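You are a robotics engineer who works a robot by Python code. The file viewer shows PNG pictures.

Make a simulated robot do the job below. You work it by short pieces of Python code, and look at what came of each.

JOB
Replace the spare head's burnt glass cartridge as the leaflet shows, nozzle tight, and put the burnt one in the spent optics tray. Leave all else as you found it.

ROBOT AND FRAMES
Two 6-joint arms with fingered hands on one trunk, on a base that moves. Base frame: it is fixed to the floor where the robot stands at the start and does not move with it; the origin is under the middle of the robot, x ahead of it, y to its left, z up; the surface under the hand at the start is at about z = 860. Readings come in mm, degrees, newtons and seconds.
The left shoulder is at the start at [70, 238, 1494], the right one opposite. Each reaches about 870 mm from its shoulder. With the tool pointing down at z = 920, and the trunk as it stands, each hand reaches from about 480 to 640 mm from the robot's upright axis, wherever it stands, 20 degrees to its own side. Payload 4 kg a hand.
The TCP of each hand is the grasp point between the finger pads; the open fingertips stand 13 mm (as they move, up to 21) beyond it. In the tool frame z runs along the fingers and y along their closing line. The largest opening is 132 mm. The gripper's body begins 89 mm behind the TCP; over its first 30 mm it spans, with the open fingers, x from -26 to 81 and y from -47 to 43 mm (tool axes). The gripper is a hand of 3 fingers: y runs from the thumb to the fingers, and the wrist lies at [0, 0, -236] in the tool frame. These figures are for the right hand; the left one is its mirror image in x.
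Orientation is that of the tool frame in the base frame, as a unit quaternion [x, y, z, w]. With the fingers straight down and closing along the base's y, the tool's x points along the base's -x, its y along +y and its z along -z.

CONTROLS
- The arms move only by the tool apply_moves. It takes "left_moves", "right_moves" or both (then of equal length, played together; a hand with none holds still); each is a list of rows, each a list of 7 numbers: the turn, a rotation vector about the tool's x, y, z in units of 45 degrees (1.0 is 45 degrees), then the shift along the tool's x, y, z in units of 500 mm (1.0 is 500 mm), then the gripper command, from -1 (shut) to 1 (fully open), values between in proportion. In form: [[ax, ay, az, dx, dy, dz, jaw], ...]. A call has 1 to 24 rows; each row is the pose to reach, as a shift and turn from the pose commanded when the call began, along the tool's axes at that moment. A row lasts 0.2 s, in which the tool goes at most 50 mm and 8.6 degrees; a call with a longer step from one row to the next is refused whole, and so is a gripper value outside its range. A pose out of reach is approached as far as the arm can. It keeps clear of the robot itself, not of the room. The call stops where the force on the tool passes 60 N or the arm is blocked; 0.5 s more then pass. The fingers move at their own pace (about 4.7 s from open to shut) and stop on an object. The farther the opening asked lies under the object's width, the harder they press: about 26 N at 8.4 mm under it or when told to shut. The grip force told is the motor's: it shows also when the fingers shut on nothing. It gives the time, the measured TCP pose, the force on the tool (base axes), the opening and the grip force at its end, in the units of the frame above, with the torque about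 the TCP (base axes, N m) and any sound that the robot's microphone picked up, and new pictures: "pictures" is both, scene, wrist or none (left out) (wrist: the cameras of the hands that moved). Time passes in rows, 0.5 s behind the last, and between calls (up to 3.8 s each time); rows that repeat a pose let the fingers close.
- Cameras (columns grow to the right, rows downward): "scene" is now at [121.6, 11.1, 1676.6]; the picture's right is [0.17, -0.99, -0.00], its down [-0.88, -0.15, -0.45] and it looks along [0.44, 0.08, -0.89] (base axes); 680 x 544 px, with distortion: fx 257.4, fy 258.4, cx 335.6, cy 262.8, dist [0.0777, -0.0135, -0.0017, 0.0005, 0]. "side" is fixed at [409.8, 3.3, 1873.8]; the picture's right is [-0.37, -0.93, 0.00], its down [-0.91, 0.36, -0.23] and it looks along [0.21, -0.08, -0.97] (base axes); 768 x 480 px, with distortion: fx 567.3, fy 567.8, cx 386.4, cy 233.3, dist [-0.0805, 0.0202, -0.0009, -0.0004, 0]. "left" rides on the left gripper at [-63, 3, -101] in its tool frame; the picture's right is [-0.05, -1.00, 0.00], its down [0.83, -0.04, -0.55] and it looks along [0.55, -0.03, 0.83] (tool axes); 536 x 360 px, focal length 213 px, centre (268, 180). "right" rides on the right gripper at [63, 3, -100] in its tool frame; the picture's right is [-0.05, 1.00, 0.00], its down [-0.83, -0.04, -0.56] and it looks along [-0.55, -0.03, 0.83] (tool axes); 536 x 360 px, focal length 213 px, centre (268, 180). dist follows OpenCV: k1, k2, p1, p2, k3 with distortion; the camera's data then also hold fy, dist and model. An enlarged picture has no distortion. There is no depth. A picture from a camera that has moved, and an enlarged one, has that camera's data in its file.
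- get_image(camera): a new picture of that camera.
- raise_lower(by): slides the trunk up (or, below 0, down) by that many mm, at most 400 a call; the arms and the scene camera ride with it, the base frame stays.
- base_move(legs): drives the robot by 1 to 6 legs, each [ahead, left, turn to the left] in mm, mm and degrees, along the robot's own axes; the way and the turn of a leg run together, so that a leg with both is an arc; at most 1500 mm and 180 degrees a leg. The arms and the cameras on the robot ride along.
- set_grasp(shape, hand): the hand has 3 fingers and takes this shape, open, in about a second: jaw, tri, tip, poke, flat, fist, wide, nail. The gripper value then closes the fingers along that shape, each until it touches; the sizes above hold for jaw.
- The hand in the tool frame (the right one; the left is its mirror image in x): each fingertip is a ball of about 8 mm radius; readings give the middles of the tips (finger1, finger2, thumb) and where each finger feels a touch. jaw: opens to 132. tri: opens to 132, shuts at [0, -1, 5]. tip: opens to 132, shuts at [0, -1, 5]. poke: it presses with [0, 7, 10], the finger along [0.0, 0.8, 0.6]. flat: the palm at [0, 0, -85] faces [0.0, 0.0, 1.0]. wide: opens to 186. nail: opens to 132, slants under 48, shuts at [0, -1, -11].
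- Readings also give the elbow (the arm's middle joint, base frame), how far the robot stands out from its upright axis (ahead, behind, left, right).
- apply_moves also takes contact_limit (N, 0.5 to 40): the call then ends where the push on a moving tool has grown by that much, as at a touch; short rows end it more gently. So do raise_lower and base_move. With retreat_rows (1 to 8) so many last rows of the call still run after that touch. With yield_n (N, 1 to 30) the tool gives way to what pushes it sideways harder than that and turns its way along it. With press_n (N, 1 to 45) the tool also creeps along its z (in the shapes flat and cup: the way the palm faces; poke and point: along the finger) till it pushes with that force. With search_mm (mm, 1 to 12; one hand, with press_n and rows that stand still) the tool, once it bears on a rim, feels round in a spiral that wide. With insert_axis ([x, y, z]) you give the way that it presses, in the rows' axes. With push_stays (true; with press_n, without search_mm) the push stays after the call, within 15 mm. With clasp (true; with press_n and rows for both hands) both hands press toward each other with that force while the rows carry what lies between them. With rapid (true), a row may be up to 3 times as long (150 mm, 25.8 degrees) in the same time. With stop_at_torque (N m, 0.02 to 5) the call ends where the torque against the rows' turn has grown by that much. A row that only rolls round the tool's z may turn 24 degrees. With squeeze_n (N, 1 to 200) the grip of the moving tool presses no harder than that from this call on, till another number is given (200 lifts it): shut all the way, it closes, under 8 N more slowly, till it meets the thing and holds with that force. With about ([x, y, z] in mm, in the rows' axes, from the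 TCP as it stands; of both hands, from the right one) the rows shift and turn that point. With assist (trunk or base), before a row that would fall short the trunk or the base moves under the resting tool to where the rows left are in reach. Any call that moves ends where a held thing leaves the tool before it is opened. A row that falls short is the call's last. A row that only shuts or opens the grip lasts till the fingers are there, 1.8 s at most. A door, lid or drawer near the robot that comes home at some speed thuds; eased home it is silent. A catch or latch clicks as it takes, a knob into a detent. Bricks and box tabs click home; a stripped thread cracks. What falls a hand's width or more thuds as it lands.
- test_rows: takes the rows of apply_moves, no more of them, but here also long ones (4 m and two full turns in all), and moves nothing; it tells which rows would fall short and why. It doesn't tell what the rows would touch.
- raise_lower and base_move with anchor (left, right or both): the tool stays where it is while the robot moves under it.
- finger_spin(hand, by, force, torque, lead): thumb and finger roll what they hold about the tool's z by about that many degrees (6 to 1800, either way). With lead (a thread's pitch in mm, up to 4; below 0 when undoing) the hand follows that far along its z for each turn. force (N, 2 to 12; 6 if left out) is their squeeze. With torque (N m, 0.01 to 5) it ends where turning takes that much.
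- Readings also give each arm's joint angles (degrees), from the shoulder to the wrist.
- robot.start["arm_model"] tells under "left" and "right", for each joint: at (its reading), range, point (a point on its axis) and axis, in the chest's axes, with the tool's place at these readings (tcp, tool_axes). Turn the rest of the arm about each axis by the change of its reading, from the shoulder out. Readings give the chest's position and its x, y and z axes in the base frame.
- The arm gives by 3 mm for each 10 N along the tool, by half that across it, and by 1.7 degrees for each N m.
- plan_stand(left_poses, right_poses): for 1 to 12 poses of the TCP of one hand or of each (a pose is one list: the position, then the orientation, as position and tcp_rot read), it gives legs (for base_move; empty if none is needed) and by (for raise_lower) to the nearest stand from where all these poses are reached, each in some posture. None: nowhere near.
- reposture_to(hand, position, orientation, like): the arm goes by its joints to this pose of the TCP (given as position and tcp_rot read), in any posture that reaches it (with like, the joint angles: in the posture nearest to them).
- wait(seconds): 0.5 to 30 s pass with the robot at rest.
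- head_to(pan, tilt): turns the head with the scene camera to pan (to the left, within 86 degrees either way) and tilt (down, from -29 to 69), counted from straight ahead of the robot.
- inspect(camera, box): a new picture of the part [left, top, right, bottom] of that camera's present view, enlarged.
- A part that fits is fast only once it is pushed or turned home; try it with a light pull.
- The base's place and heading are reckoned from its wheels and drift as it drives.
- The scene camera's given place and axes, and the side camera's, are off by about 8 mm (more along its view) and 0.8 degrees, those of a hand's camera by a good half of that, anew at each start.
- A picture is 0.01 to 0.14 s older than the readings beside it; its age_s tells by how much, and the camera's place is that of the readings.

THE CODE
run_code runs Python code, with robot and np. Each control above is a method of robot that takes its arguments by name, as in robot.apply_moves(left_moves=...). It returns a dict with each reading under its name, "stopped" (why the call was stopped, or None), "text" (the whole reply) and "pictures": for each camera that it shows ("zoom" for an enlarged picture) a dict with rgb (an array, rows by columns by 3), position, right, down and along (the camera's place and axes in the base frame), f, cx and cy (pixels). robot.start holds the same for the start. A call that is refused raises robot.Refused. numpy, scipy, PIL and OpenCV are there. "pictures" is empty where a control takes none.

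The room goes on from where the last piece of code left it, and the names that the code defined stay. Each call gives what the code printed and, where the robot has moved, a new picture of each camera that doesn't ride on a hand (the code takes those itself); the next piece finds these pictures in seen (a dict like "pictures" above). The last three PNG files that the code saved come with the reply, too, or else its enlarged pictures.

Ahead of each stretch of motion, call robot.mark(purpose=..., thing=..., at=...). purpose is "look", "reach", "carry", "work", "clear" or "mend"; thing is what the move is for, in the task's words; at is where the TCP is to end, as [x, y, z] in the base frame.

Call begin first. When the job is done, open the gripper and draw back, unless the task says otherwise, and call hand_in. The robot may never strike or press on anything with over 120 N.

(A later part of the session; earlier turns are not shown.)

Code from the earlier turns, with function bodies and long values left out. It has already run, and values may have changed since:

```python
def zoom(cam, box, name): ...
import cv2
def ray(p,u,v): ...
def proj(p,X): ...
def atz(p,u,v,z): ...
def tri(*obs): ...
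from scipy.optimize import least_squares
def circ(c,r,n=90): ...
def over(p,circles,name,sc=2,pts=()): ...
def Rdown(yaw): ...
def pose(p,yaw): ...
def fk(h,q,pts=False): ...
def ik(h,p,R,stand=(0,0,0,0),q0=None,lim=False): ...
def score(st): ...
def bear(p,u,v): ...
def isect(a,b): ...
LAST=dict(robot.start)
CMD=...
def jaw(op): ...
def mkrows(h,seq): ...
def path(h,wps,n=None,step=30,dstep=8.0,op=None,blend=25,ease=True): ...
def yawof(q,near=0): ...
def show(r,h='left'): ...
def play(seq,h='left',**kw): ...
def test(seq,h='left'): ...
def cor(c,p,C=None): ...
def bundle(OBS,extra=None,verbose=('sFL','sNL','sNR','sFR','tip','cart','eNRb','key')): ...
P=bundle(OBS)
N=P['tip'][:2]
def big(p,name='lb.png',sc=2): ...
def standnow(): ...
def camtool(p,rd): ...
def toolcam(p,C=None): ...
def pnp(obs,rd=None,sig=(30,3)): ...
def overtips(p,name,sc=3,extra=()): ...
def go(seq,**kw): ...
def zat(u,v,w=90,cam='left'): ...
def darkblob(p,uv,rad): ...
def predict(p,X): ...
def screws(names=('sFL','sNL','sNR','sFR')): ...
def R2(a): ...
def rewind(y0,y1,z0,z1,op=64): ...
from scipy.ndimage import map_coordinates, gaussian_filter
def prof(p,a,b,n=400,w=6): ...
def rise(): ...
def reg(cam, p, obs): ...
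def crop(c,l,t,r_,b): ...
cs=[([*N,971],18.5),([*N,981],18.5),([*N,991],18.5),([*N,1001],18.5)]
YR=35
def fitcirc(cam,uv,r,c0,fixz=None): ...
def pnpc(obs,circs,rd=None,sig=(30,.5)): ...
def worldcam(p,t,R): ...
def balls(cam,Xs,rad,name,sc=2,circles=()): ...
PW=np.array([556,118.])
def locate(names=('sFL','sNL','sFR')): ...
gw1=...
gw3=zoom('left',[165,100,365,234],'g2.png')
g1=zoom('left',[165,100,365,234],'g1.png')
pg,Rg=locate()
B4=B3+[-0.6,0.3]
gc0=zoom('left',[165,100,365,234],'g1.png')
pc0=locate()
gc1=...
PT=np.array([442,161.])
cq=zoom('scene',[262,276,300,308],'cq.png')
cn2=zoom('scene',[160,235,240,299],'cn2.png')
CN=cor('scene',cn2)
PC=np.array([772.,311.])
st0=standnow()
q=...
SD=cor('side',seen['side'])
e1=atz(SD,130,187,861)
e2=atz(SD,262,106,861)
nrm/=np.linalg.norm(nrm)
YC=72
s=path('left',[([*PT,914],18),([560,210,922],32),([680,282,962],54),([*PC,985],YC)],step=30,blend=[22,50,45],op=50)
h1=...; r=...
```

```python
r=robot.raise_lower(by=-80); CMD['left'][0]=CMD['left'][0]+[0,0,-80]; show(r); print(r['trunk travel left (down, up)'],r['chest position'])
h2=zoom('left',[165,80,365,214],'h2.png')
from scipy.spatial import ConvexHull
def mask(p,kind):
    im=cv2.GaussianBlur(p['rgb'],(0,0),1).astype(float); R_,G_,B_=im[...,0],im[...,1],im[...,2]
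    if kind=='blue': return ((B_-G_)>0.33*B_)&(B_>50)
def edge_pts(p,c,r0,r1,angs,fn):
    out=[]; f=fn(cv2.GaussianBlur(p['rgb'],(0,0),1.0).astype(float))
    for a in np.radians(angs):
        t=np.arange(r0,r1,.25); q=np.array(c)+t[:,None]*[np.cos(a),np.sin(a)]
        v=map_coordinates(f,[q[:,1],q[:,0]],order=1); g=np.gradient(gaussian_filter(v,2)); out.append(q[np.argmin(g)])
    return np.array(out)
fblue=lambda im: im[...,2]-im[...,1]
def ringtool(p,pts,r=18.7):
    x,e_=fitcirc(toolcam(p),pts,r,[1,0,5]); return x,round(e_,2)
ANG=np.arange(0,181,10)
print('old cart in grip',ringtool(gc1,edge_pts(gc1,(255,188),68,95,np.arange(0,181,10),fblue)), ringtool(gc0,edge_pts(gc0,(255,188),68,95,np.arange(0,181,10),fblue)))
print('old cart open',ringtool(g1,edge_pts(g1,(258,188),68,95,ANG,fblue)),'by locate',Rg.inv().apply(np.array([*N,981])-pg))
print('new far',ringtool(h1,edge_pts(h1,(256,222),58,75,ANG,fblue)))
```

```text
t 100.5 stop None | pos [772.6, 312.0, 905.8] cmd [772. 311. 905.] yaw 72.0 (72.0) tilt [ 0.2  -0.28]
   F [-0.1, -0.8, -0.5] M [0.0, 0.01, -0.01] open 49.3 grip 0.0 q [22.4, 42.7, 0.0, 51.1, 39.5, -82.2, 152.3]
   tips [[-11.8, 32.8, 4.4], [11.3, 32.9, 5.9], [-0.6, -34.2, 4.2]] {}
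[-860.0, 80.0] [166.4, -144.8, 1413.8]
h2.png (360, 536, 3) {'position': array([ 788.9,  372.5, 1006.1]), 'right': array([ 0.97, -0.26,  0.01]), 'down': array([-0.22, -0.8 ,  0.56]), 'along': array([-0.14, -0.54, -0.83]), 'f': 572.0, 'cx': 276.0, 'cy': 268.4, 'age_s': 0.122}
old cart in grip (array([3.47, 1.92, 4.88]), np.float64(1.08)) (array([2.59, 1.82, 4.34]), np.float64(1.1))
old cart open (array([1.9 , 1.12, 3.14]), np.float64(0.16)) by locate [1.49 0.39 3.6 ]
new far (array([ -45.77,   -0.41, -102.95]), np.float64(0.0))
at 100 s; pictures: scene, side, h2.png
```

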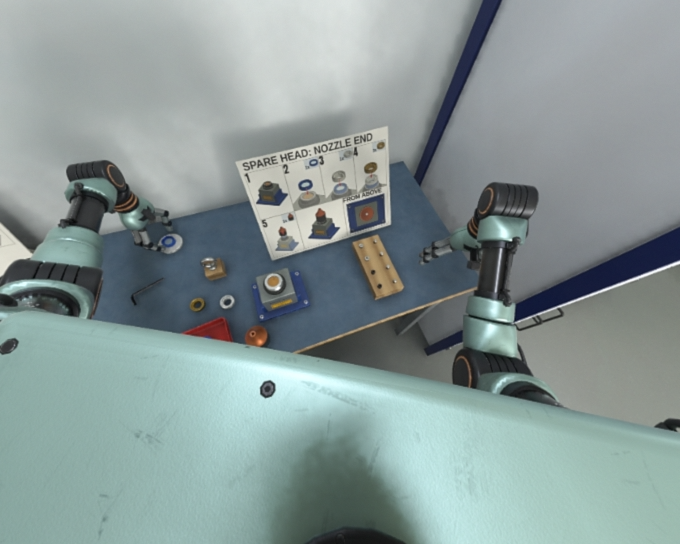

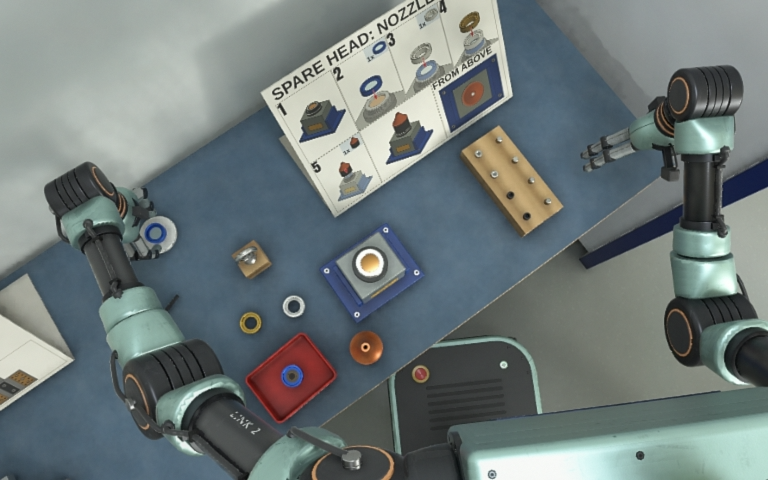

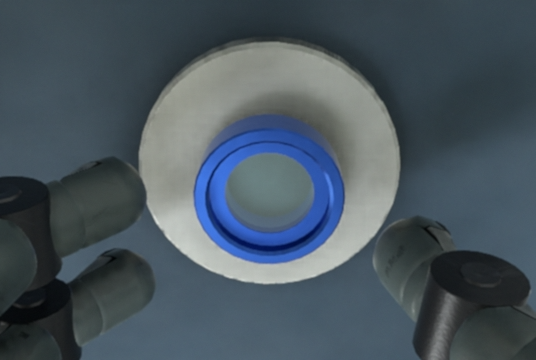

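```python
def ringtool(p,pts,r=18.7,z0=5):
    cam=toolcam(p)
    def f(x): return [(np.linalg.norm(atz(cam,u,v,x[2])[:2]-x[:2])-r)*105/(x[2]+103) for u,v in pts]
    s=least_squares(f,[1,0,z0],loss='soft_l1',f_scale=.1); return s.x,round(float(np.median(np.abs(s.fun))),2)
print('old cart in grip',ringtool(gc1,edge_pts(gc1,(255,188),68,95,np.arange(0,181,10),fblue)), ringtool(gc0,edge_pts(gc0,(255,188),68,95,np.arange(0,181,10),fblue)))
print('old cart open',ringtool(g1,edge_pts(g1,(258,188),68,95,ANG,fblue)))
print('new far',ringtool(h1,edge_pts(h1,(256,222),58,75,ANG,fblue),z0=103))
x2,_=ringtool(h2,edge_pts(h2,(269,195),62,85,ANG,fblue),z0=23); print('new near',x2,_)
```

```text
old cart in grip (array([1.93, 1.68, 2.99]), 0.06) (array([1.41, 1.6 , 2.9 ]), 0.06)
old cart open (array([1.91, 1.11, 3.16]), 0.02)
new far (array([ -0.6 ,  -0.96, 103.81]), 0.02)
new near [ 0.44 -1.05 25.37] 0.02
at 100 s; pictures: none, as the robot has not moved
```

```python
def toolshift(d): return Rdown(CMD['left'][1]).apply(np.array(d,float))
tgt=CMD['left'][0]+toolshift([-1.65,-2.25,21.8]); print(tgt)
r=go(path('left',[(tgt,YC)],step=9,op=50))
h3=zoom('left',[165,100,365,234],'h3.png')
x3,_=ringtool(h3,edge_pts(h3,(258,188),68,97,ANG,fblue)); print(x3,_)
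if np.all(np.abs(x3-[1.7,1.2,2.7])<[1.5,1.5,0.9]):
    r=play([(tgt,YC,0)],squeeze_n=10)
    h4=zoom('left',[165,100,365,234],'h4.png'); print(ringtool(h4,edge_pts(h4,(255,188),68,97,ANG[2:-1],fblue)))
```

```text
[774.65 311.87 883.2 ]
t 101.8 stop None | pos [775.7, 310.1, 883.3] cmd [774.65 311.87 883.2 ] yaw 72.0 (72.0) tilt [ 0.27 -0.37]
   F [-0.4, 0.6, 0.0] M [-0.01, 0.0, 0.0] open 49.3 grip 0.1 q [25.5, 40.4, 0.0, 44.0, 37.0, -78.5, 149.3]
   tips [[-11.8, 32.8, 4.4], [11.3, 32.9, 5.9], [-0.6, -34.2, 4.2]] {"left joints allow a turn about the tool's z of": [320.0, -20.0]}
h3.png (360, 536, 3) {'position': array([791.6, 371.6, 984.2]), 'right': array([ 0.97, -0.26,  0.01]), 'down': array([-0.22, -0.8 ,  0.56]), 'along': array([-0.14, -0.54, -0.83]), 'f': 572.0, 'cx': 276.0, 'cy': 214.8, 'age_s': 0.122}
[1.2  0.46 3.56] 0.02
t 103.2 stop None | pos [775.6, 310.3, 883.1] cmd [774.65 311.87 883.2 ] yaw 72.0 (72.0) tilt [ 0.2  -0.28]
   F [-0.1, 0.0, -0.6] M [-0.02, 0.02, -0.03] open 31.7 grip 9.8 q [25.5, 40.4, 0.0, 44.0, 37.0, -78.5, 149.3]
   tips [[-11.8, 24.8, 5.0], [11.6, 22.1, 4.7], [0.3, -24.3, 4.2]] {'left_mean force': [-0.2, 0.02, -0.17], 'left_touch': [[-9.8, 18.0, 5.1], [7.6, 17.0, 4.6], [-1.2, -17.4, 3.9]], "left joints allow a turn about the tool's z of": [320.0, -20.0]}
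h4.png (360, 536, 3) {'position': array([791.5, 371.8, 984.1]), 'right': array([ 0.97, -0.26,  0.01]), 'down': array([-0.22, -0.8 ,  0.56]), 'along': array([-0.14, -0.54, -0.83]), 'f': 572.0, 'cx': 276.0, 'cy': 214.8, 'age_s': 0.126}
(array([0.52, 0.96, 2.9 ]), 0.03)
at 103 s; pictures: scene, side, h3.png, h4.png
```

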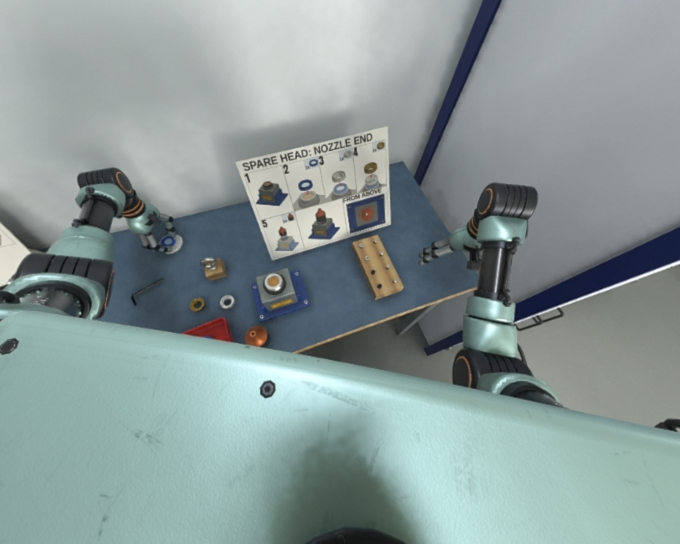

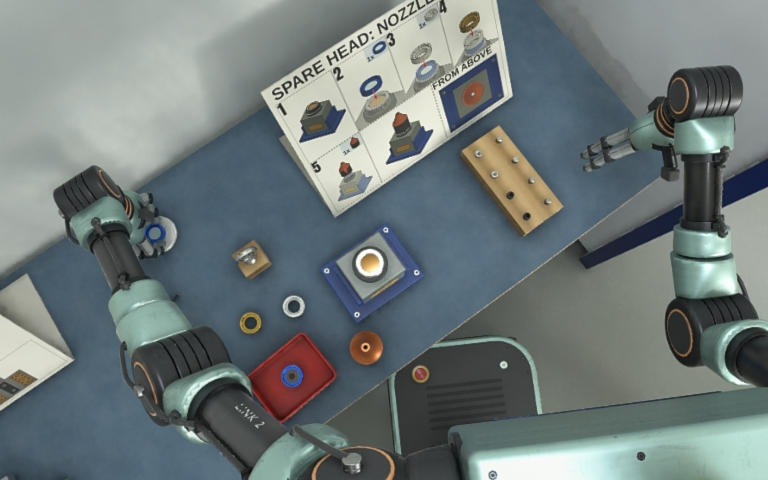

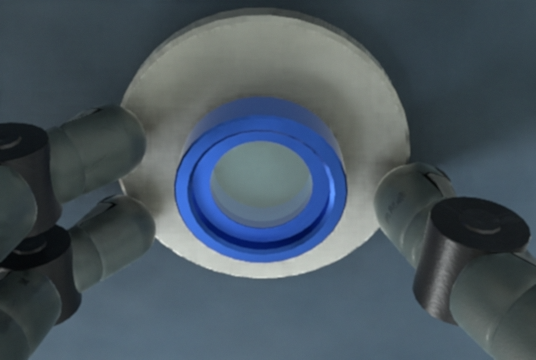

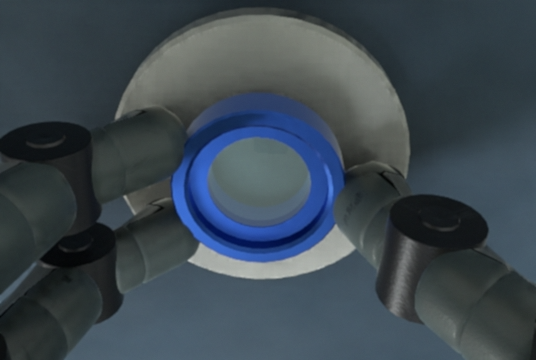

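```python
robot.mark(purpose='carry',thing='new glass cartridge',at=[float(B4[0]),float(B4[1]),982])
r=robot.raise_lower(by=80); CMD['left'][0]=CMD['left'][0]+[0,0,80]; show(r); print(r['trunk travel left (down, up)'],r['chest position'])
h5=zoom('left',[165,100,365,234],'h3.png'); x5,_=ringtool(h5,edge_pts(h5,(257,186),68,97,ANG[2:-1],fblue)); print(x5,_)
if r['left_finger_force']>5 and abs(x5[2]-3)<2:
    B5=B4+Rdown(YR).apply([0.8,0.5,0])[:2]
    s=path('left',[([735,270,995],66),([*B5,1002],YR),([*B5,994],YR)],step=32,blend=[30,10])
    r=go(s,pictures='wrist')
    h6=zoom('left',[165,100,365,234],'h4.png'); x6,_=ringtool(h6,edge_pts(h6,(257,186),68,97,ANG[2:-1],fblue)); print(x6,_)
    pg,Rg=locate()
    print('ring now',pg+Rg.apply(x6),' old ring seated',pc0[0]+pc0[1].apply([1.41,1.6,2.9]),'N',N)
    cq=zoom('scene',[262,276,300,308],'cq.png')
```

```text
t 104.7 stop None | pos [775.9, 311.3, 961.4] cmd [774.65 311.87 963.2 ] yaw 72.0 (72.0) tilt [ 0.2  -0.28]
   F [-0.1, 0.6, 0.0] M [-0.03, -0.01, 0.02] open 31.4 grip 9.7 q [25.6, 40.3, 0.0, 43.6, 36.9, -78.2, 149.1]
   tips [[-11.8, 24.8, 5.0], [11.6, 22.1, 4.7], [0.3, -24.3, 4.2]] {'left_touch': [[-10.0, 18.1, 4.9], [7.8, 17.3, 5.5], [-1.3, -17.2, 3.4]]}
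[-940.0, 0.0] [166.7, -145.0, 1493.2]
h3.png (360, 536, 3) {'position': array([ 792.6,  372.8, 1062.3]), 'right': array([ 0.97, -0.26,  0.01]), 'down': array([-0.22, -0.8 ,  0.56]), 'along': array([-0.14, -0.54, -0.83]), 'f': 572.0, 'cx': 276.0, 'cy': 214.8, 'age_s': 0.116}
[0.67 1.02 3.04] 0.04
t 109.1 stop None | pos [561.4, -31.5, 994.4] cmd [561.43 -33.02 994.  ] yaw 35.0 (35.0) tilt [-0.12 -0.4 ]
   F [-0.9, -0.4, -0.5] M [0.0, 0.0, -0.02] open 31.6 grip 10.2 q [-10.9, -5.3, 0.0, 116.7, -5.0, -105.6, 138.4]
   tips [[-11.8, 24.8, 5.0], [11.6, 22.1, 4.7], [0.3, -24.3, 4.2]] {'left_touch': [[-10.4, 18.5, 5.2], [7.9, 17.0, 5.7], [-1.0, -17.0, 4.6]], "left joints allow a turn about the tool's z of": [310.0, -30.0]}
h4.png (360, 536, 3) {'position': array([ 610.8,    7.2, 1094.5]), 'right': array([ 0.62, -0.79,  0.  ]), 'down': array([-0.65, -0.51,  0.56]), 'along': array([-0.44, -0.35, -0.83]), 'f': 572.0, 'cx': 276.0, 'cy': 214.8, 'age_s': 0.108}
[-0.15  0.78  2.18] 0.04
[('sFL', 254.1, 169.7), ('sNL', 253.3, 180.4), ('sFR', 250.2, 183.4)]
pnp tcp [561.7  -29.82 995.1 ] minus reading [0.3  1.68 0.7  0.01 0.02 0.06] tilt [-0.14 -0.38] res [ 0.1  0.1 -0.1  0.2 -0.  -0.3]
ring now [561.37 -29.11 992.92]  old ring seated [561.18 -30.68 980.84] N [562.76 -30.53]
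cq.png (545, 680, 3) {'position': array([ 281.2, -167.2, 1676.7]), 'right': array([-0.11, -0.99, -0.  ]), 'down': array([-0.89,  0.1 , -0.45]), 'along': array([ 0.45, -0.05, -0.89]), 'f': 4236.3, 'cx': 1234.2, 'cy': -204.7, 'age_s': 0.128}
at 109 s; pictures: scene, side, h3.png, h4.png, cq.png
```

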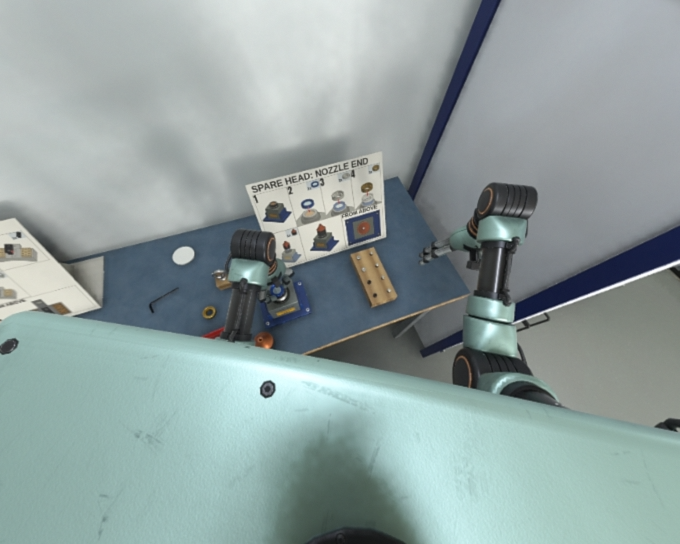

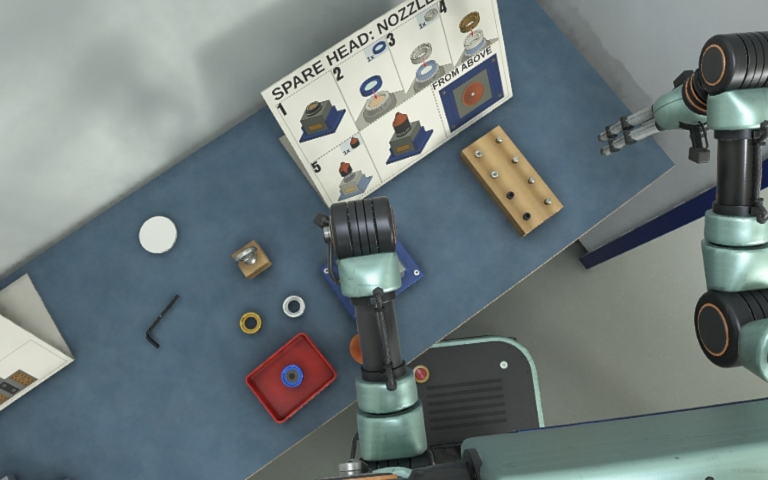

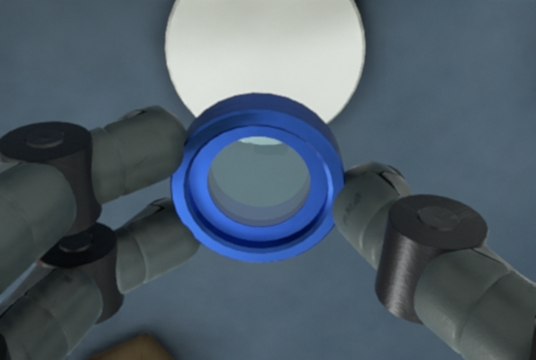

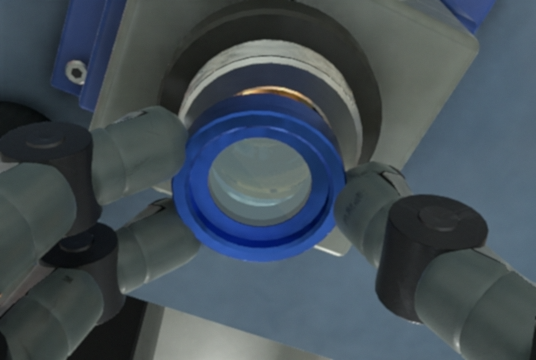

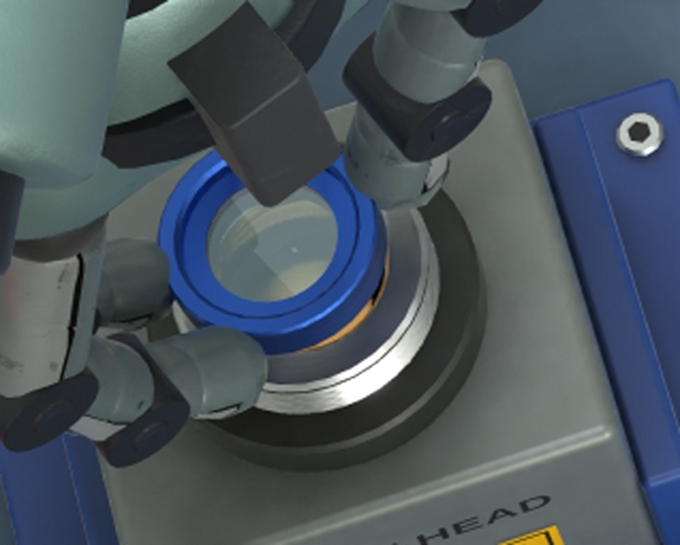

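```python
B6=B5+[1.5,-1.0]
s=[([*B6,z],YR,0) for z in (991,988,986.5,985,984,983,982,981,980,979,978.5)]
r=go(s,contact_limit=3.5)
h6=zoom('left',[165,100,365,234],'h4.png'); x6,_=ringtool(h6,edge_pts(h6,(257,186),68,97,ANG[2:-1],fblue)); print(x6,_)
pg,Rg=locate()
print('ring now',pg+Rg.apply(x6))
cq=zoom('scene',[262,276,300,308],'cq.png')
CQ=reg('scene',cq,[('sFR',darkblob(cq,(640,132),35))]); over(crop(CQ,140,70,540,470),cs[:2],'o1.png',sc=2)
```

```text
t 111.1 stop stopped in row 7 (left hand): the force on the tool changed by as much as was asked; the commanded pose now lies on the row's line, as far along as the tool got | pos [563.8, -34.3, 987.0] cmd [562.93 -34.02 978.5 ] yaw 35.0 (35.0) tilt [-0.12 -0.4 ]
   F [0.5, -0.1, 0.1] M [0.0, 0.0, 0.0] open 31.6 grip 9.7 q [-10.7, -5.4, 0.0, 115.0, -5.1, -104.1, 138.5]
   tips [[-11.8, 24.8, 5.0], [11.6, 22.1, 4.7], [0.3, -24.3, 4.2]] {'left_touch': [[-11.0, 17.9, 4.5], [8.1, 17.5, 6.1], [-0.9, -17.4, 4.0]], "left joints allow a turn about the tool's z of": [310.0, -30.0], 'stopped in row 7 (left hand)': "the force on the tool changed by as much as was asked; the commanded pose now lies on the row's line, as far along as the tool got"}
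h4.png (360, 536, 3) {'position': array([ 613.4,    5.1, 1085.7]), 'right': array([ 0.61, -0.79,  0.  ]), 'down': array([-0.65, -0.51,  0.56]), 'along': array([-0.44, -0.35, -0.83]), 'f': 572.0, 'cx': 276.0, 'cy': 214.8, 'age_s': 0.117}
[0.28 0.81 2.66] 0.05
[('sFL', 256.6, 175.6), ('sNL', 258.7, 186.8), ('sFR', 257.3, 188.8)]
pnp tcp [564.35 -31.76 986.71] minus reading [ 0.55  2.54 -0.29  0.02  0.04  0.06] tilt [-0.15 -0.38] res [ 0.2  0.  -0.2  0.3 -0.1 -0.3]
ring now [563.66 -31.27 984.05]
cq.png (545, 680, 3) {'position': array([ 281.3, -167.5, 1676.7]), 'right': array([-0.11, -0.99, -0.  ]), 'down': array([-0.89,  0.1 , -0.45]), 'along': array([ 0.45, -0.05, -0.89]), 'f': 4236.3, 'cx': 1234.2, 'cy': -204.7, 'age_s': 0.104}
shift [ 5.27 -4.42] [array([0., 0.])]
at 111 s; pictures: scene, side, h4.png, cq.png, o1.png
```

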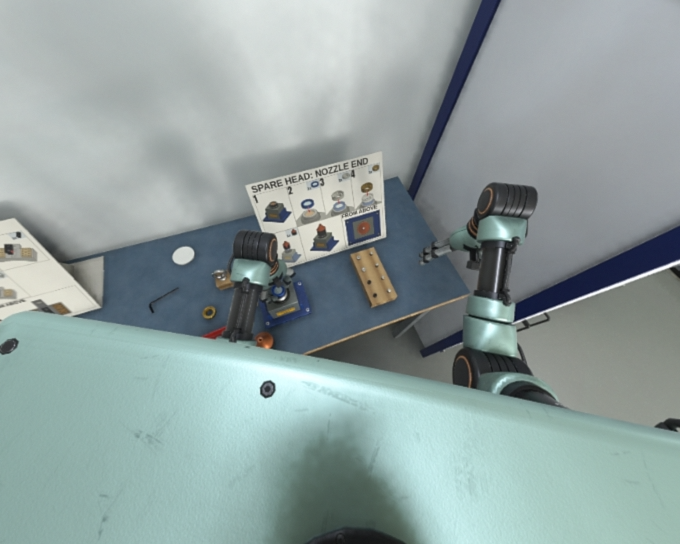

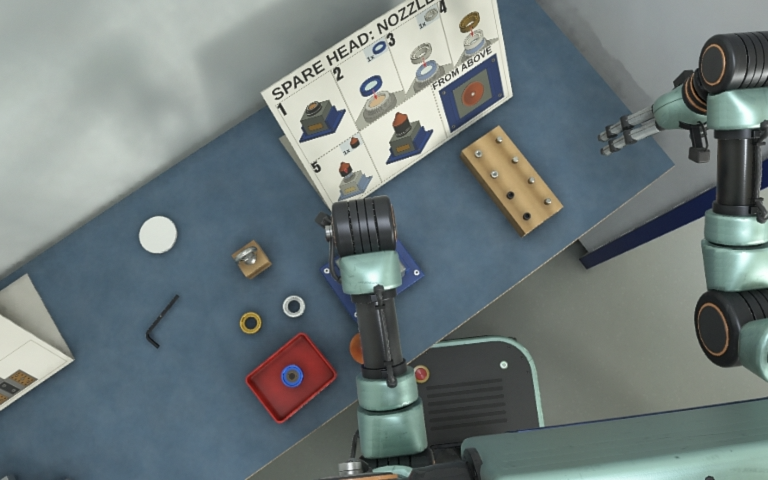

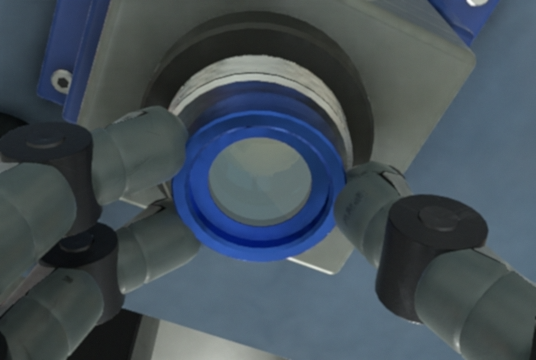

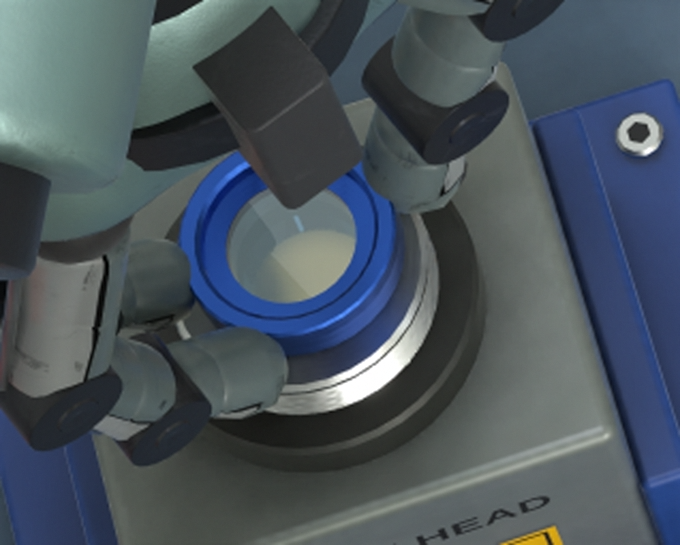

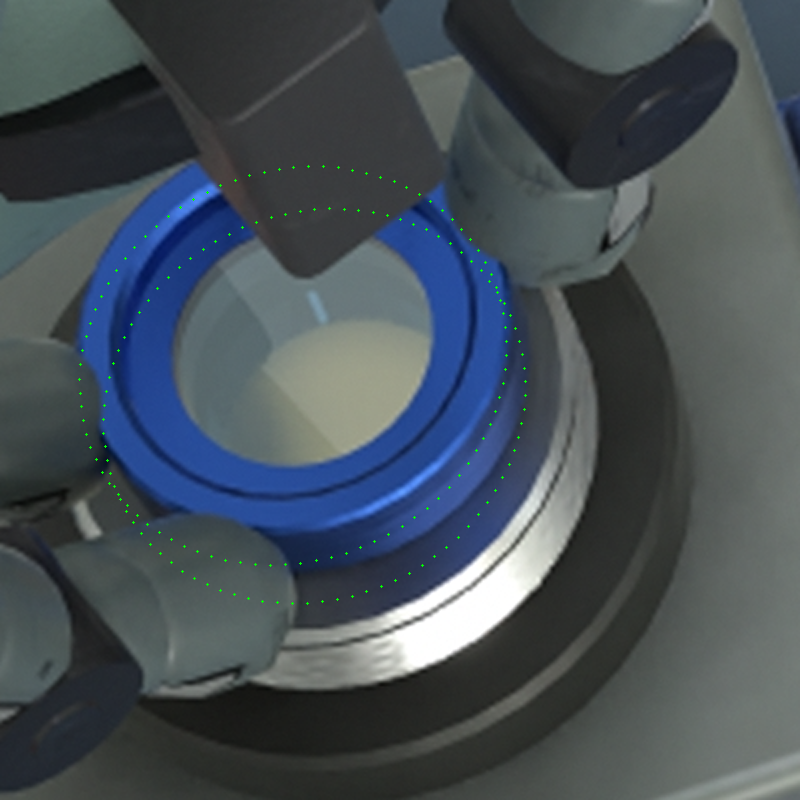

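```python
CMD['left']=[np.array([*B6,985.6]),YR,0]
B7=B6+[-1.0,0.7]
s=[([*B7,z],YR,0) for z in (985.6,984.8,984,983,982,981,980,979)]
r=go(s,contact_limit=4)
h6=zoom('left',[165,100,365,234],'h4.png'); x6,_=ringtool(h6,edge_pts(h6,(257,186),68,97,ANG[2:-1],fblue)); print(x6,_)
pg,Rg=locate()
print('ring now',pg+Rg.apply(x6))
cq=zoom('scene',[262,276,300,308],'cq.png')
CQ=reg('scene',cq,[('sFR',darkblob(cq,(640,132),35))]); over(crop(CQ,140,70,540,470),cs[:2],'o1.png',sc=2)
```

```text
t 113.0 stop stopped in row 7 (left hand): the force on the tool changed by as much as was asked; the commanded pose now lies on the row's line, as far along as the tool got | pos [561.4, -34.5, 982.8] cmd [561.93 -33.32 979.  ] yaw 34.9 (35.0) tilt [ 0.18 -0.18]
   F [-0.6, 1.0, 0.3] M [0.02, 0.02, -0.03] open 31.6 grip 10.1 q [-11.3, -5.5, 0.0, 115.0, -5.3, -103.2, 138.5]
   tips [[-11.5, 24.4, 4.5], [11.6, 22.1, 4.7], [0.3, -24.3, 4.2]] {'left_touch': [[-9.5, 17.7, 5.1], [7.2, 16.8, 6.7], [0.3, -16.9, 3.9]], "left joints allow a turn about the tool's z of": [310.0, -30.0], 'stopped in row 7 (left hand)': "the force on the tool changed by as much as was asked; the commanded pose now lies on the row's line, as far along as the tool got"}
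h4.png (360, 536, 3) {'position': array([ 610.9,    4.7, 1083.5]), 'right': array([ 0.62, -0.79,  0.01]), 'down': array([-0.66, -0.51,  0.56]), 'along': array([-0.43, -0.35, -0.83]), 'f': 572.0, 'cx': 276.0, 'cy': 214.8, 'age_s': 0.118}
[0.28 0.93 2.66] 0.05
[('sFL', 257.0, 172.4), ('sNL', 260.9, 189.2), ('sFR', 253.5, 193.8)]
pnp tcp [562.63 -31.23 983.78] minus reading [1.23 3.27 0.98 0.01 0.01 0.14] tilt [ 0.16 -0.17] res [-0.1  0.3 -0.   0.1  0.1 -0.4]
ring now [561.88 -30.64 981.12]
cq.png (545, 680, 3) {'position': array([ 280.9, -167.2, 1676.7]), 'right': array([-0.11, -0.99, -0.  ]), 'down': array([-0.89,  0.1 , -0.45]), 'along': array([ 0.45, -0.05, -0.89]), 'f': 4236.3, 'cx': 1234.2, 'cy': -204.7, 'age_s': 0.105}
shift [ 5.13 -4.55] [array([0., 0.])]
at 113 s; pictures: scene, side, h4.png, cq.png, o1.png
```

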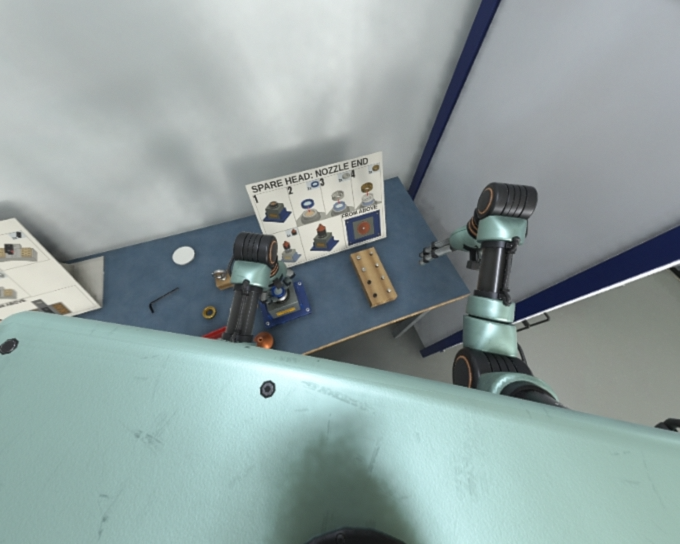

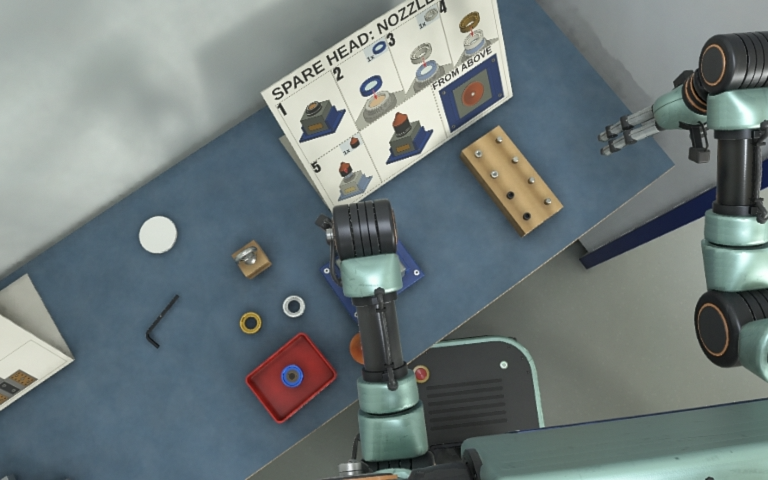

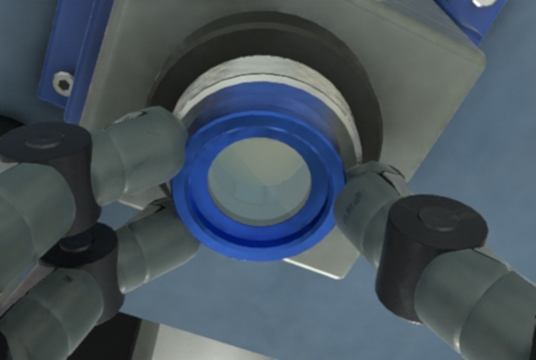

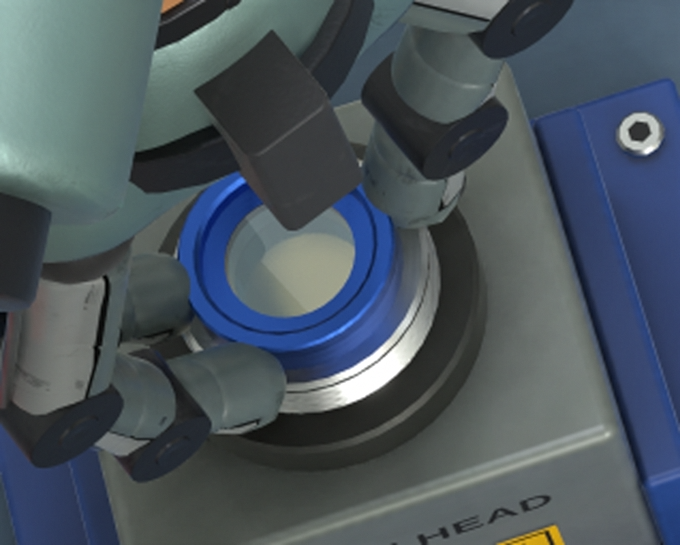

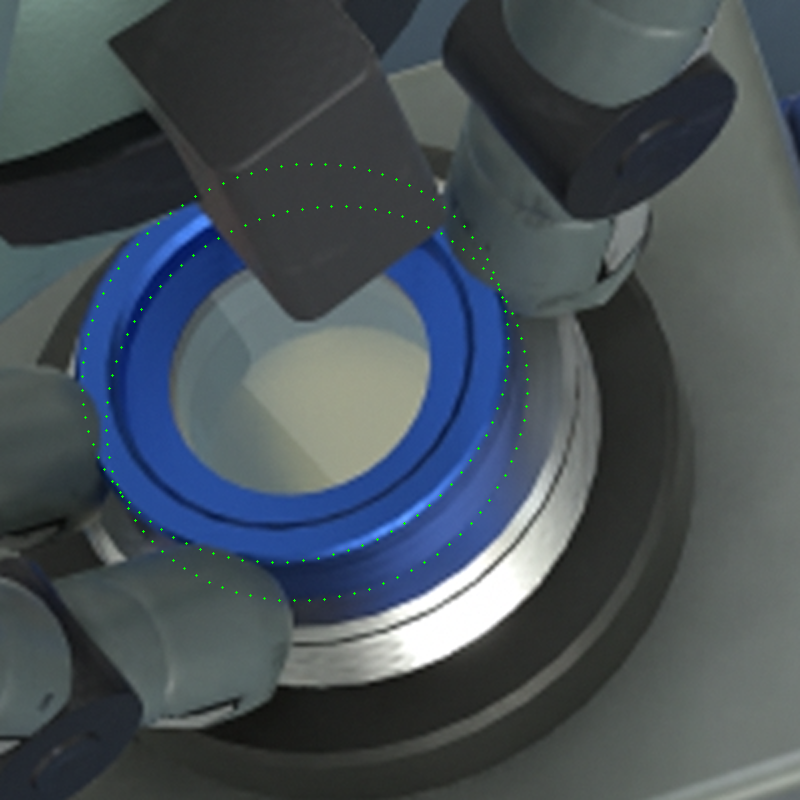

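```python
CMD['left']=[np.array([*B7,982.0]),YR,0]
robot.mark(purpose='clear',thing='new glass cartridge',at=[float(B7[0]),float(B7[1]),1008])
r=play([(CMD['left'][0],YR,48)])
h7=robot.inspect(camera='left',box=[165,100,365,234])['pictures']['zoom']; x7,_=ringtool(h7,edge_pts(h7,(257,186),68,97,ANG,fblue))
pg,Rg=locate(); seat1=pg+Rg.apply(x7); print('cartridge top',seat1)
fwhite=lambda im: im[...,0]
print('white at release',ringtool(gw3,edge_pts(gw3,(256,190),66,97,ANG,fwhite)),'in grip',ringtool(gw1,edge_pts(gw1,(255,194),66,97,ANG[2:-2],fwhite)))
robot.mark(purpose='reach',thing='white ring',at=[556,118,875])
s=path('left',[([*B7,1010],YR),([557,114,1005],YR),([*PW,875.3],YR)],step=28,blend=[14,50],op=48)
r=go(s)
h3=zoom('left',[165,100,365,234],'h3.png'); x3,_=ringtool(h3,edge_pts(h3,(256,190),66,97,ANG,fwhite)); print(x3,_)
cq=zoom('scene',[262,276,300,308],'cq.png')
```

```text
t 114.3 stop None | pos [561.4, -34.7, 982.6] cmd [561.93 -33.32 982.  ] yaw 34.9 (35.0) tilt [ 0.14 -0.44]
   F [0.6, -0.1, 0.0] M [0.0, 0.0, 0.01] open 47.5 grip 0.0 q [-11.3, -5.5, 0.0, 115.0, -5.3, -103.1, 138.5]
   tips [[-12.2, 32.3, 5.1], [11.7, 31.9, 4.2], [0.0, -32.4, 3.4]] {'left_mean force': [-0.16, 0.09, 0.34], "left joints allow a turn about the tool's z of": [310.0, -30.0]}
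[('sFL', 260.0, 171.1), ('sNL', 264.2, 191.7), ('sFR', 251.7, 198.9)]
pnp tcp [562.8  -31.08 983.67] minus reading [1.4  3.62 1.07 0.02 0.01 0.16] tilt [ 0.12 -0.42] res [-0.1  0.1  0.1  0.2  0.  -0.3]
cartridge top [562.49 -30.35 981.62]
white at release (array([0.79, 1.53, 2.27]), 0.04) in grip (array([2.79, 1.59, 2.79]), 0.05)
t 117.3 stop None | pos [557.7, 118.9, 875.2] cmd [556.  118.  875.3] yaw 34.9 (35.0) tilt [ 0.14 -0.44]
   F [-0.1, 0.1, 0.3] M [0.01, -0.01, 0.0] open 47.0 grip 0.1 q [-18.9, 23.6, 0.0, 97.2, 23.1, -77.3, 143.6]
   tips [[-12.3, 32.2, 6.3], [11.7, 31.9, 4.2], [0.0, -32.4, 3.4]] {"left joints allow a turn about the tool's z of": [310.0, -20.0]}
h3.png (360, 536, 3) {'position': array([608. , 157.2, 975. ]), 'right': array([ 0.61, -0.79,  0.01]), 'down': array([-0.66, -0.51,  0.56]), 'along': array([-0.44, -0.34, -0.83]), 'f': 572.0, 'cx': 276.0, 'cy': 214.8, 'age_s': 0.13}
[3.23 1.71 3.67] 0.04
cq.png (545, 680, 3) {'position': array([ 281.2, -166.4, 1676.7]), 'right': array([-0.11, -0.99,  0.  ]), 'down': array([-0.89,  0.1 , -0.45]), 'along': array([ 0.45, -0.05, -0.89]), 'f': 4236.3, 'cx': 1234.2, 'cy': -204.7, 'age_s': 0.117}
at 117 s; pictures: scene, side, h3.png, cq.png
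```

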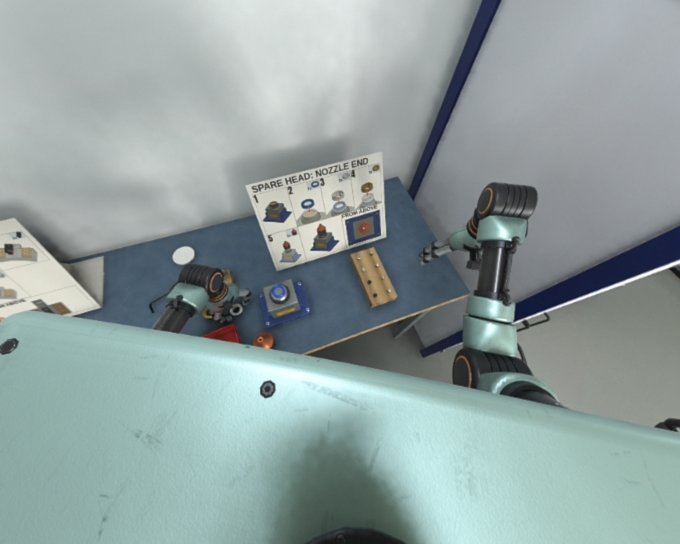

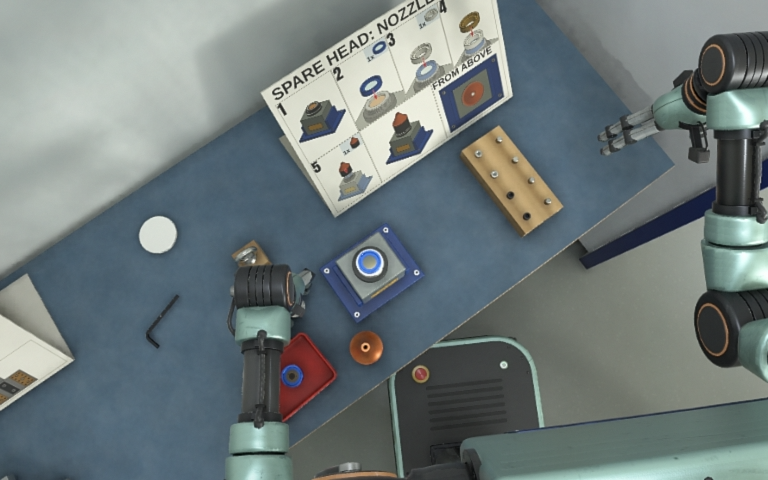

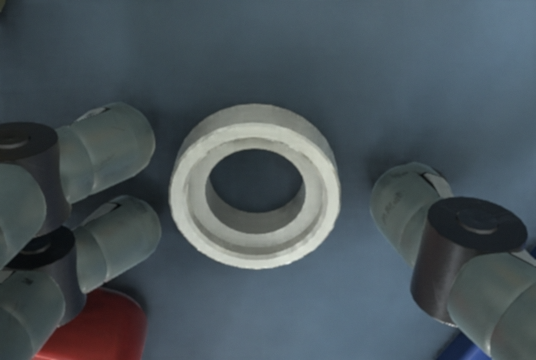

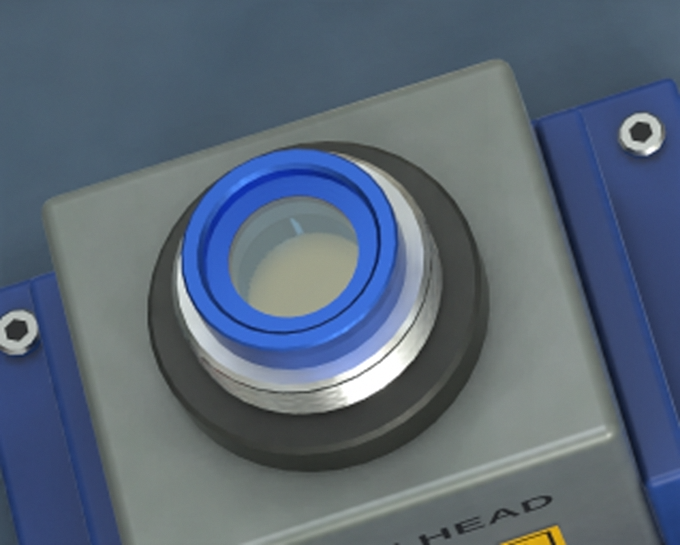

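```python
tgt=CMD['left'][0]+toolshift([1.2,0.4,0.9])
r=play([(tgt,YR,48),(tgt,YR,0)],squeeze_n=10)
h4=zoom('left',[165,100,365,234],'h3.png'); x4,_=ringtool(h4,edge_pts(h4,(256,192),66,97,ANG[2:-2],fwhite)); print(x4,_)
if r['left_finger_force']>5 and abs(x4[2]-2.7)<2:
    B8=B7.copy()+Rdown(YR).apply([0.3-x4[0],0.9-x4[1],0])[:2]; print(B8)
    robot.mark(purpose='carry',thing='white ring',at=[float(B8[0]),float(B8[1]),992])
    s=path('left',[([557,114,1012],YR),([*B8,1012],YR),([*B8,999],YR)],step=28,blend=[50,12])
    r=go(s)
    h6=zoom('left',[165,100,365,234],'h4.png'); x6,_=ringtool(h6,edge_pts(h6,(256,192),66,97,ANG[2:-2],fwhite)); print(x6,_)
    pg,Rg=locate()
    print('ring now',pg+Rg.apply(x6),pg+Rg.apply(x4))
    cq=zoom('scene',[262,276,300,308],'cq.png')
    CQ=reg('scene',cq,[('sFR',darkblob(cq,(640,132),35))]); over(crop(CQ,120,50,520,450),[([562.5,-30.4,(pg+Rg.apply(x4))[2]],18.7)],'cq.png',sc=2)
```

```text
t 118.7 stop None | pos [556.8, 117.8, 875.4] cmd [554.79 117.64 874.4 ] yaw 34.9 (35.0) tilt [ 0.14 -0.44]
   F [-0.6, 0.3, -0.2] M [0.01, 0.02, 0.01] open 29.7 grip 9.9 q [-19.1, 23.4, 0.0, 97.3, 22.8, -77.3, 143.7]
   tips [[-11.9, 24.8, 4.6], [12.1, 22.0, 4.6], [-0.1, -23.7, 3.5]] {'left_touch': [[-8.8, 19.2, 5.4], [8.9, 16.7, 5.6], [-0.6, -17.0, 4.7]], "left joints allow a turn about the tool's z of": [310.0, -20.0]}
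h3.png (360, 536, 3) {'position': array([605.8, 157.2, 975.8]), 'right': array([ 0.62, -0.79,  0.01]), 'down': array([-0.66, -0.51,  0.56]), 'along': array([-0.43, -0.35, -0.83]), 'f': 572.0, 'cx': 276.0, 'cy': 214.8, 'age_s': 0.133}
[2.54 1.14 4.06] 0.03
[563.9  -32.23]
t 121.6 stop None | pos [562.7, -32.6, 999.2] cmd [563.9  -32.23 999.  ] yaw 34.9 (35.0) tilt [ 0.14 -0.44]
   F [0.4, -0.4, -0.2] M [-0.03, 0.02, 0.0] open 30.0 grip 10.0 q [-10.4, -5.3, 0.0, 117.1, -5.2, -106.2, 138.3]
   tips [[-11.9, 24.8, 4.6], [12.1, 22.0, 4.6], [-0.4, -23.6, 2.9]] {'left_touch': [[-8.2, 18.9, 4.5], [8.8, 16.8, 5.2], [-0.3, -17.4, 4.8]], "left joints allow a turn about the tool's z of": [310.0, -30.0]}
h4.png (360, 536, 3) {'position': array([ 614.4,    8. , 1100. ]), 'right': array([ 0.61, -0.79,  0.01]), 'down': array([-0.66, -0.51,  0.55]), 'along': array([-0.43, -0.35, -0.83]), 'f': 572.0, 'cx': 276.0, 'cy': 214.8, 'age_s': 0.124}
[2.47 0.97 3.7 ] 0.04
[('sFL', 251.1, 199.9), ('sNL', 255.7, 193.3), ('sFR', 245.8, 201.3)]
pnp tcp [565.54 -29.63 999.79] minus reading [2.84 2.97 0.59 0.02 0.03 0.13] tilt [ 0.11 -0.41] res [ 0.   0.1 -0.   0.3 -0.  -0.4]
ring now [562.96 -30.28 996.09] [562.81 -30.19 995.73]
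cq.png (545, 680, 3) {'position': array([ 281.2, -166.6, 1676.7]), 'right': array([-0.11, -0.99,  0.  ]), 'down': array([-0.89,  0.1 , -0.45]), 'along': array([ 0.45, -0.05, -0.89]), 'f': 4236.3, 'cx': 1234.2, 'cy': -204.7, 'age_s': 0.111}
shift [ 3.98 -4.44] [array([0., 0.])]
at 122 s; pictures: scene, side, h3.png, h4.png, cq.png
```

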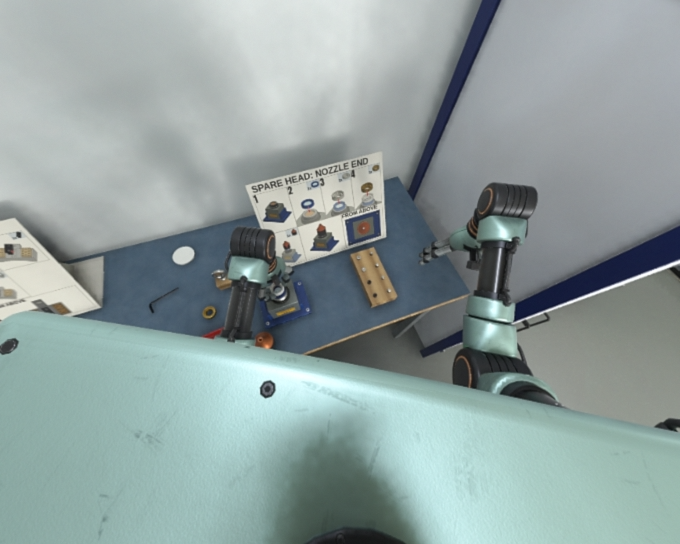

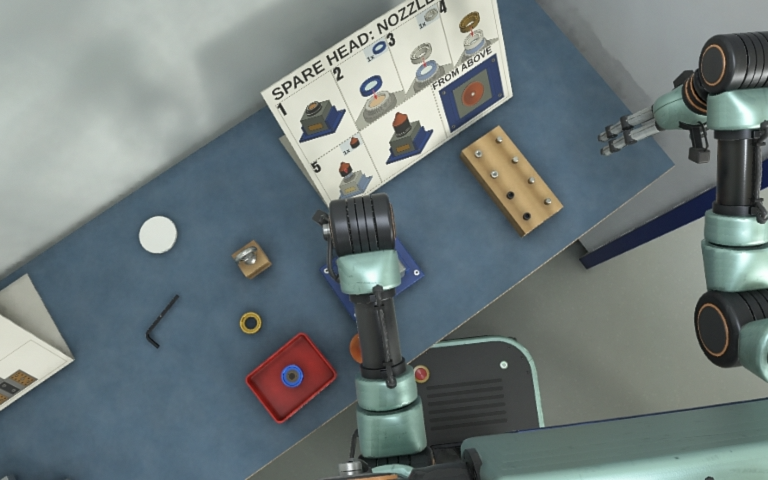

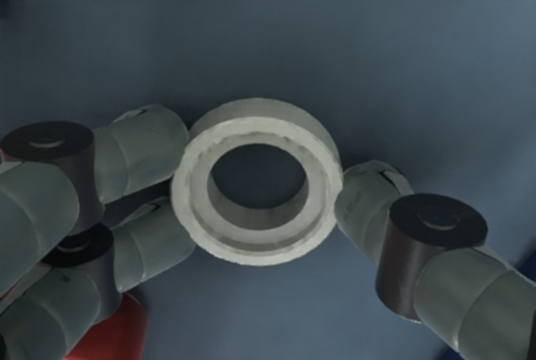

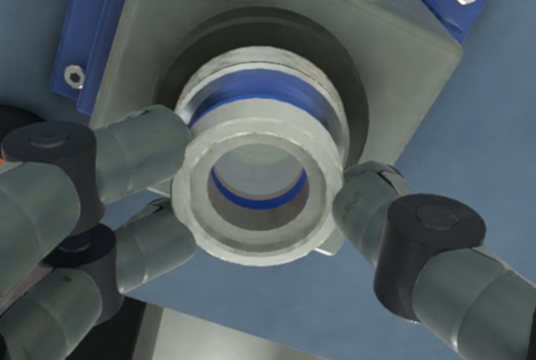

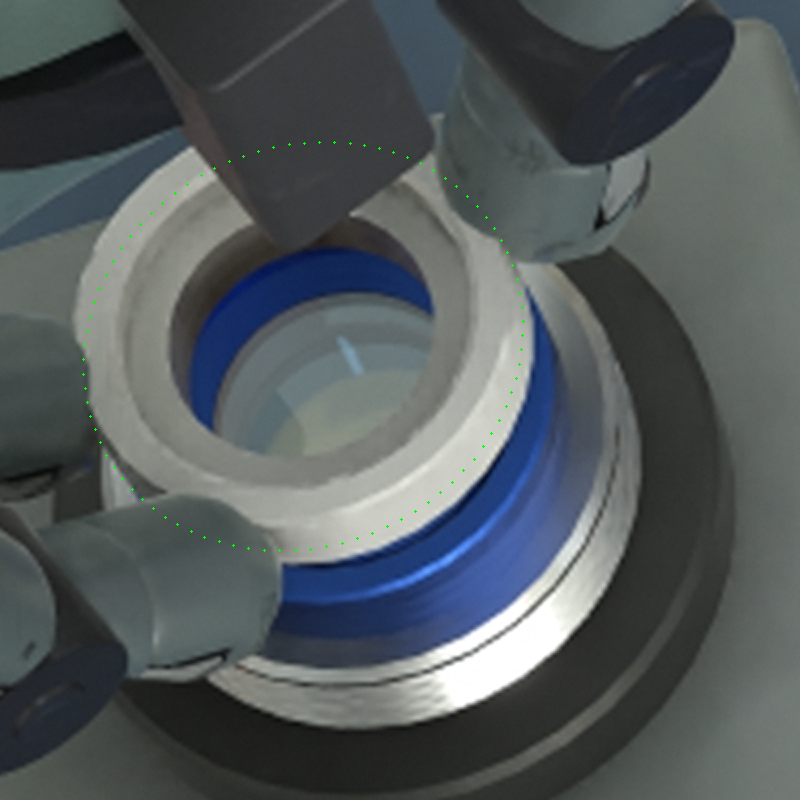

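```python
H6=worldcam(h6,pg,Rg)
def fit2(views,x0):
    def f(x):
        r=[]
        for cam,pts in views: r+=[np.linalg.norm(atz(cam,u,v,x[2])[:2]-x[:2])-x[3] for u,v in pts]
        return r
    s=least_squares(f,x0,loss='soft_l1',f_scale=.1); return s.x,round(float(np.median(np.abs(s.fun))),2)
fneg=lambda im:-im[...,0]
pa=edge_pts(h6,(257.5,186),38,56,np.arange(0,360,15),fneg); pb=edge_pts(cq,(271,217.5),52,72,np.r_[np.arange(-30,20,10),np.arange(110,240,10)],fneg)
xb,_=fit2([(H6,pa),(CQ,pb)],[563,-30,995,11]); print(xb,_,'tool',Rg.inv().apply(xb[:3]-pg))
print(tri((H6,257.5,186),(CQ,271,217.5)))
over(crop(CQ,120,50,520,450),[(xb[:3],xb[3]),(xb[:3]+[0,0,3],18.5),(xb[:3]+[0,0,-6.5],18.5),([562.5,-30.4,980.5],18.5)],'cq.png',sc=2)
over(H6,[(xb[:3],xb[3]),(xb[:3]+[0,0,3],18.5),(xb[:3]+[0,0,-6.5],18.5),([562.5,-30.4,980.5],18.5)],'h4.png',sc=2)
```

```text
[564.22 -29.67 993.72  11.36] 0.19 tool [1.09 0.77 6.07]
(array([564.25, -29.53, 992.9 ]), [0.3, 0.3])
at 122 s; pictures: cq.png, h4.png
```

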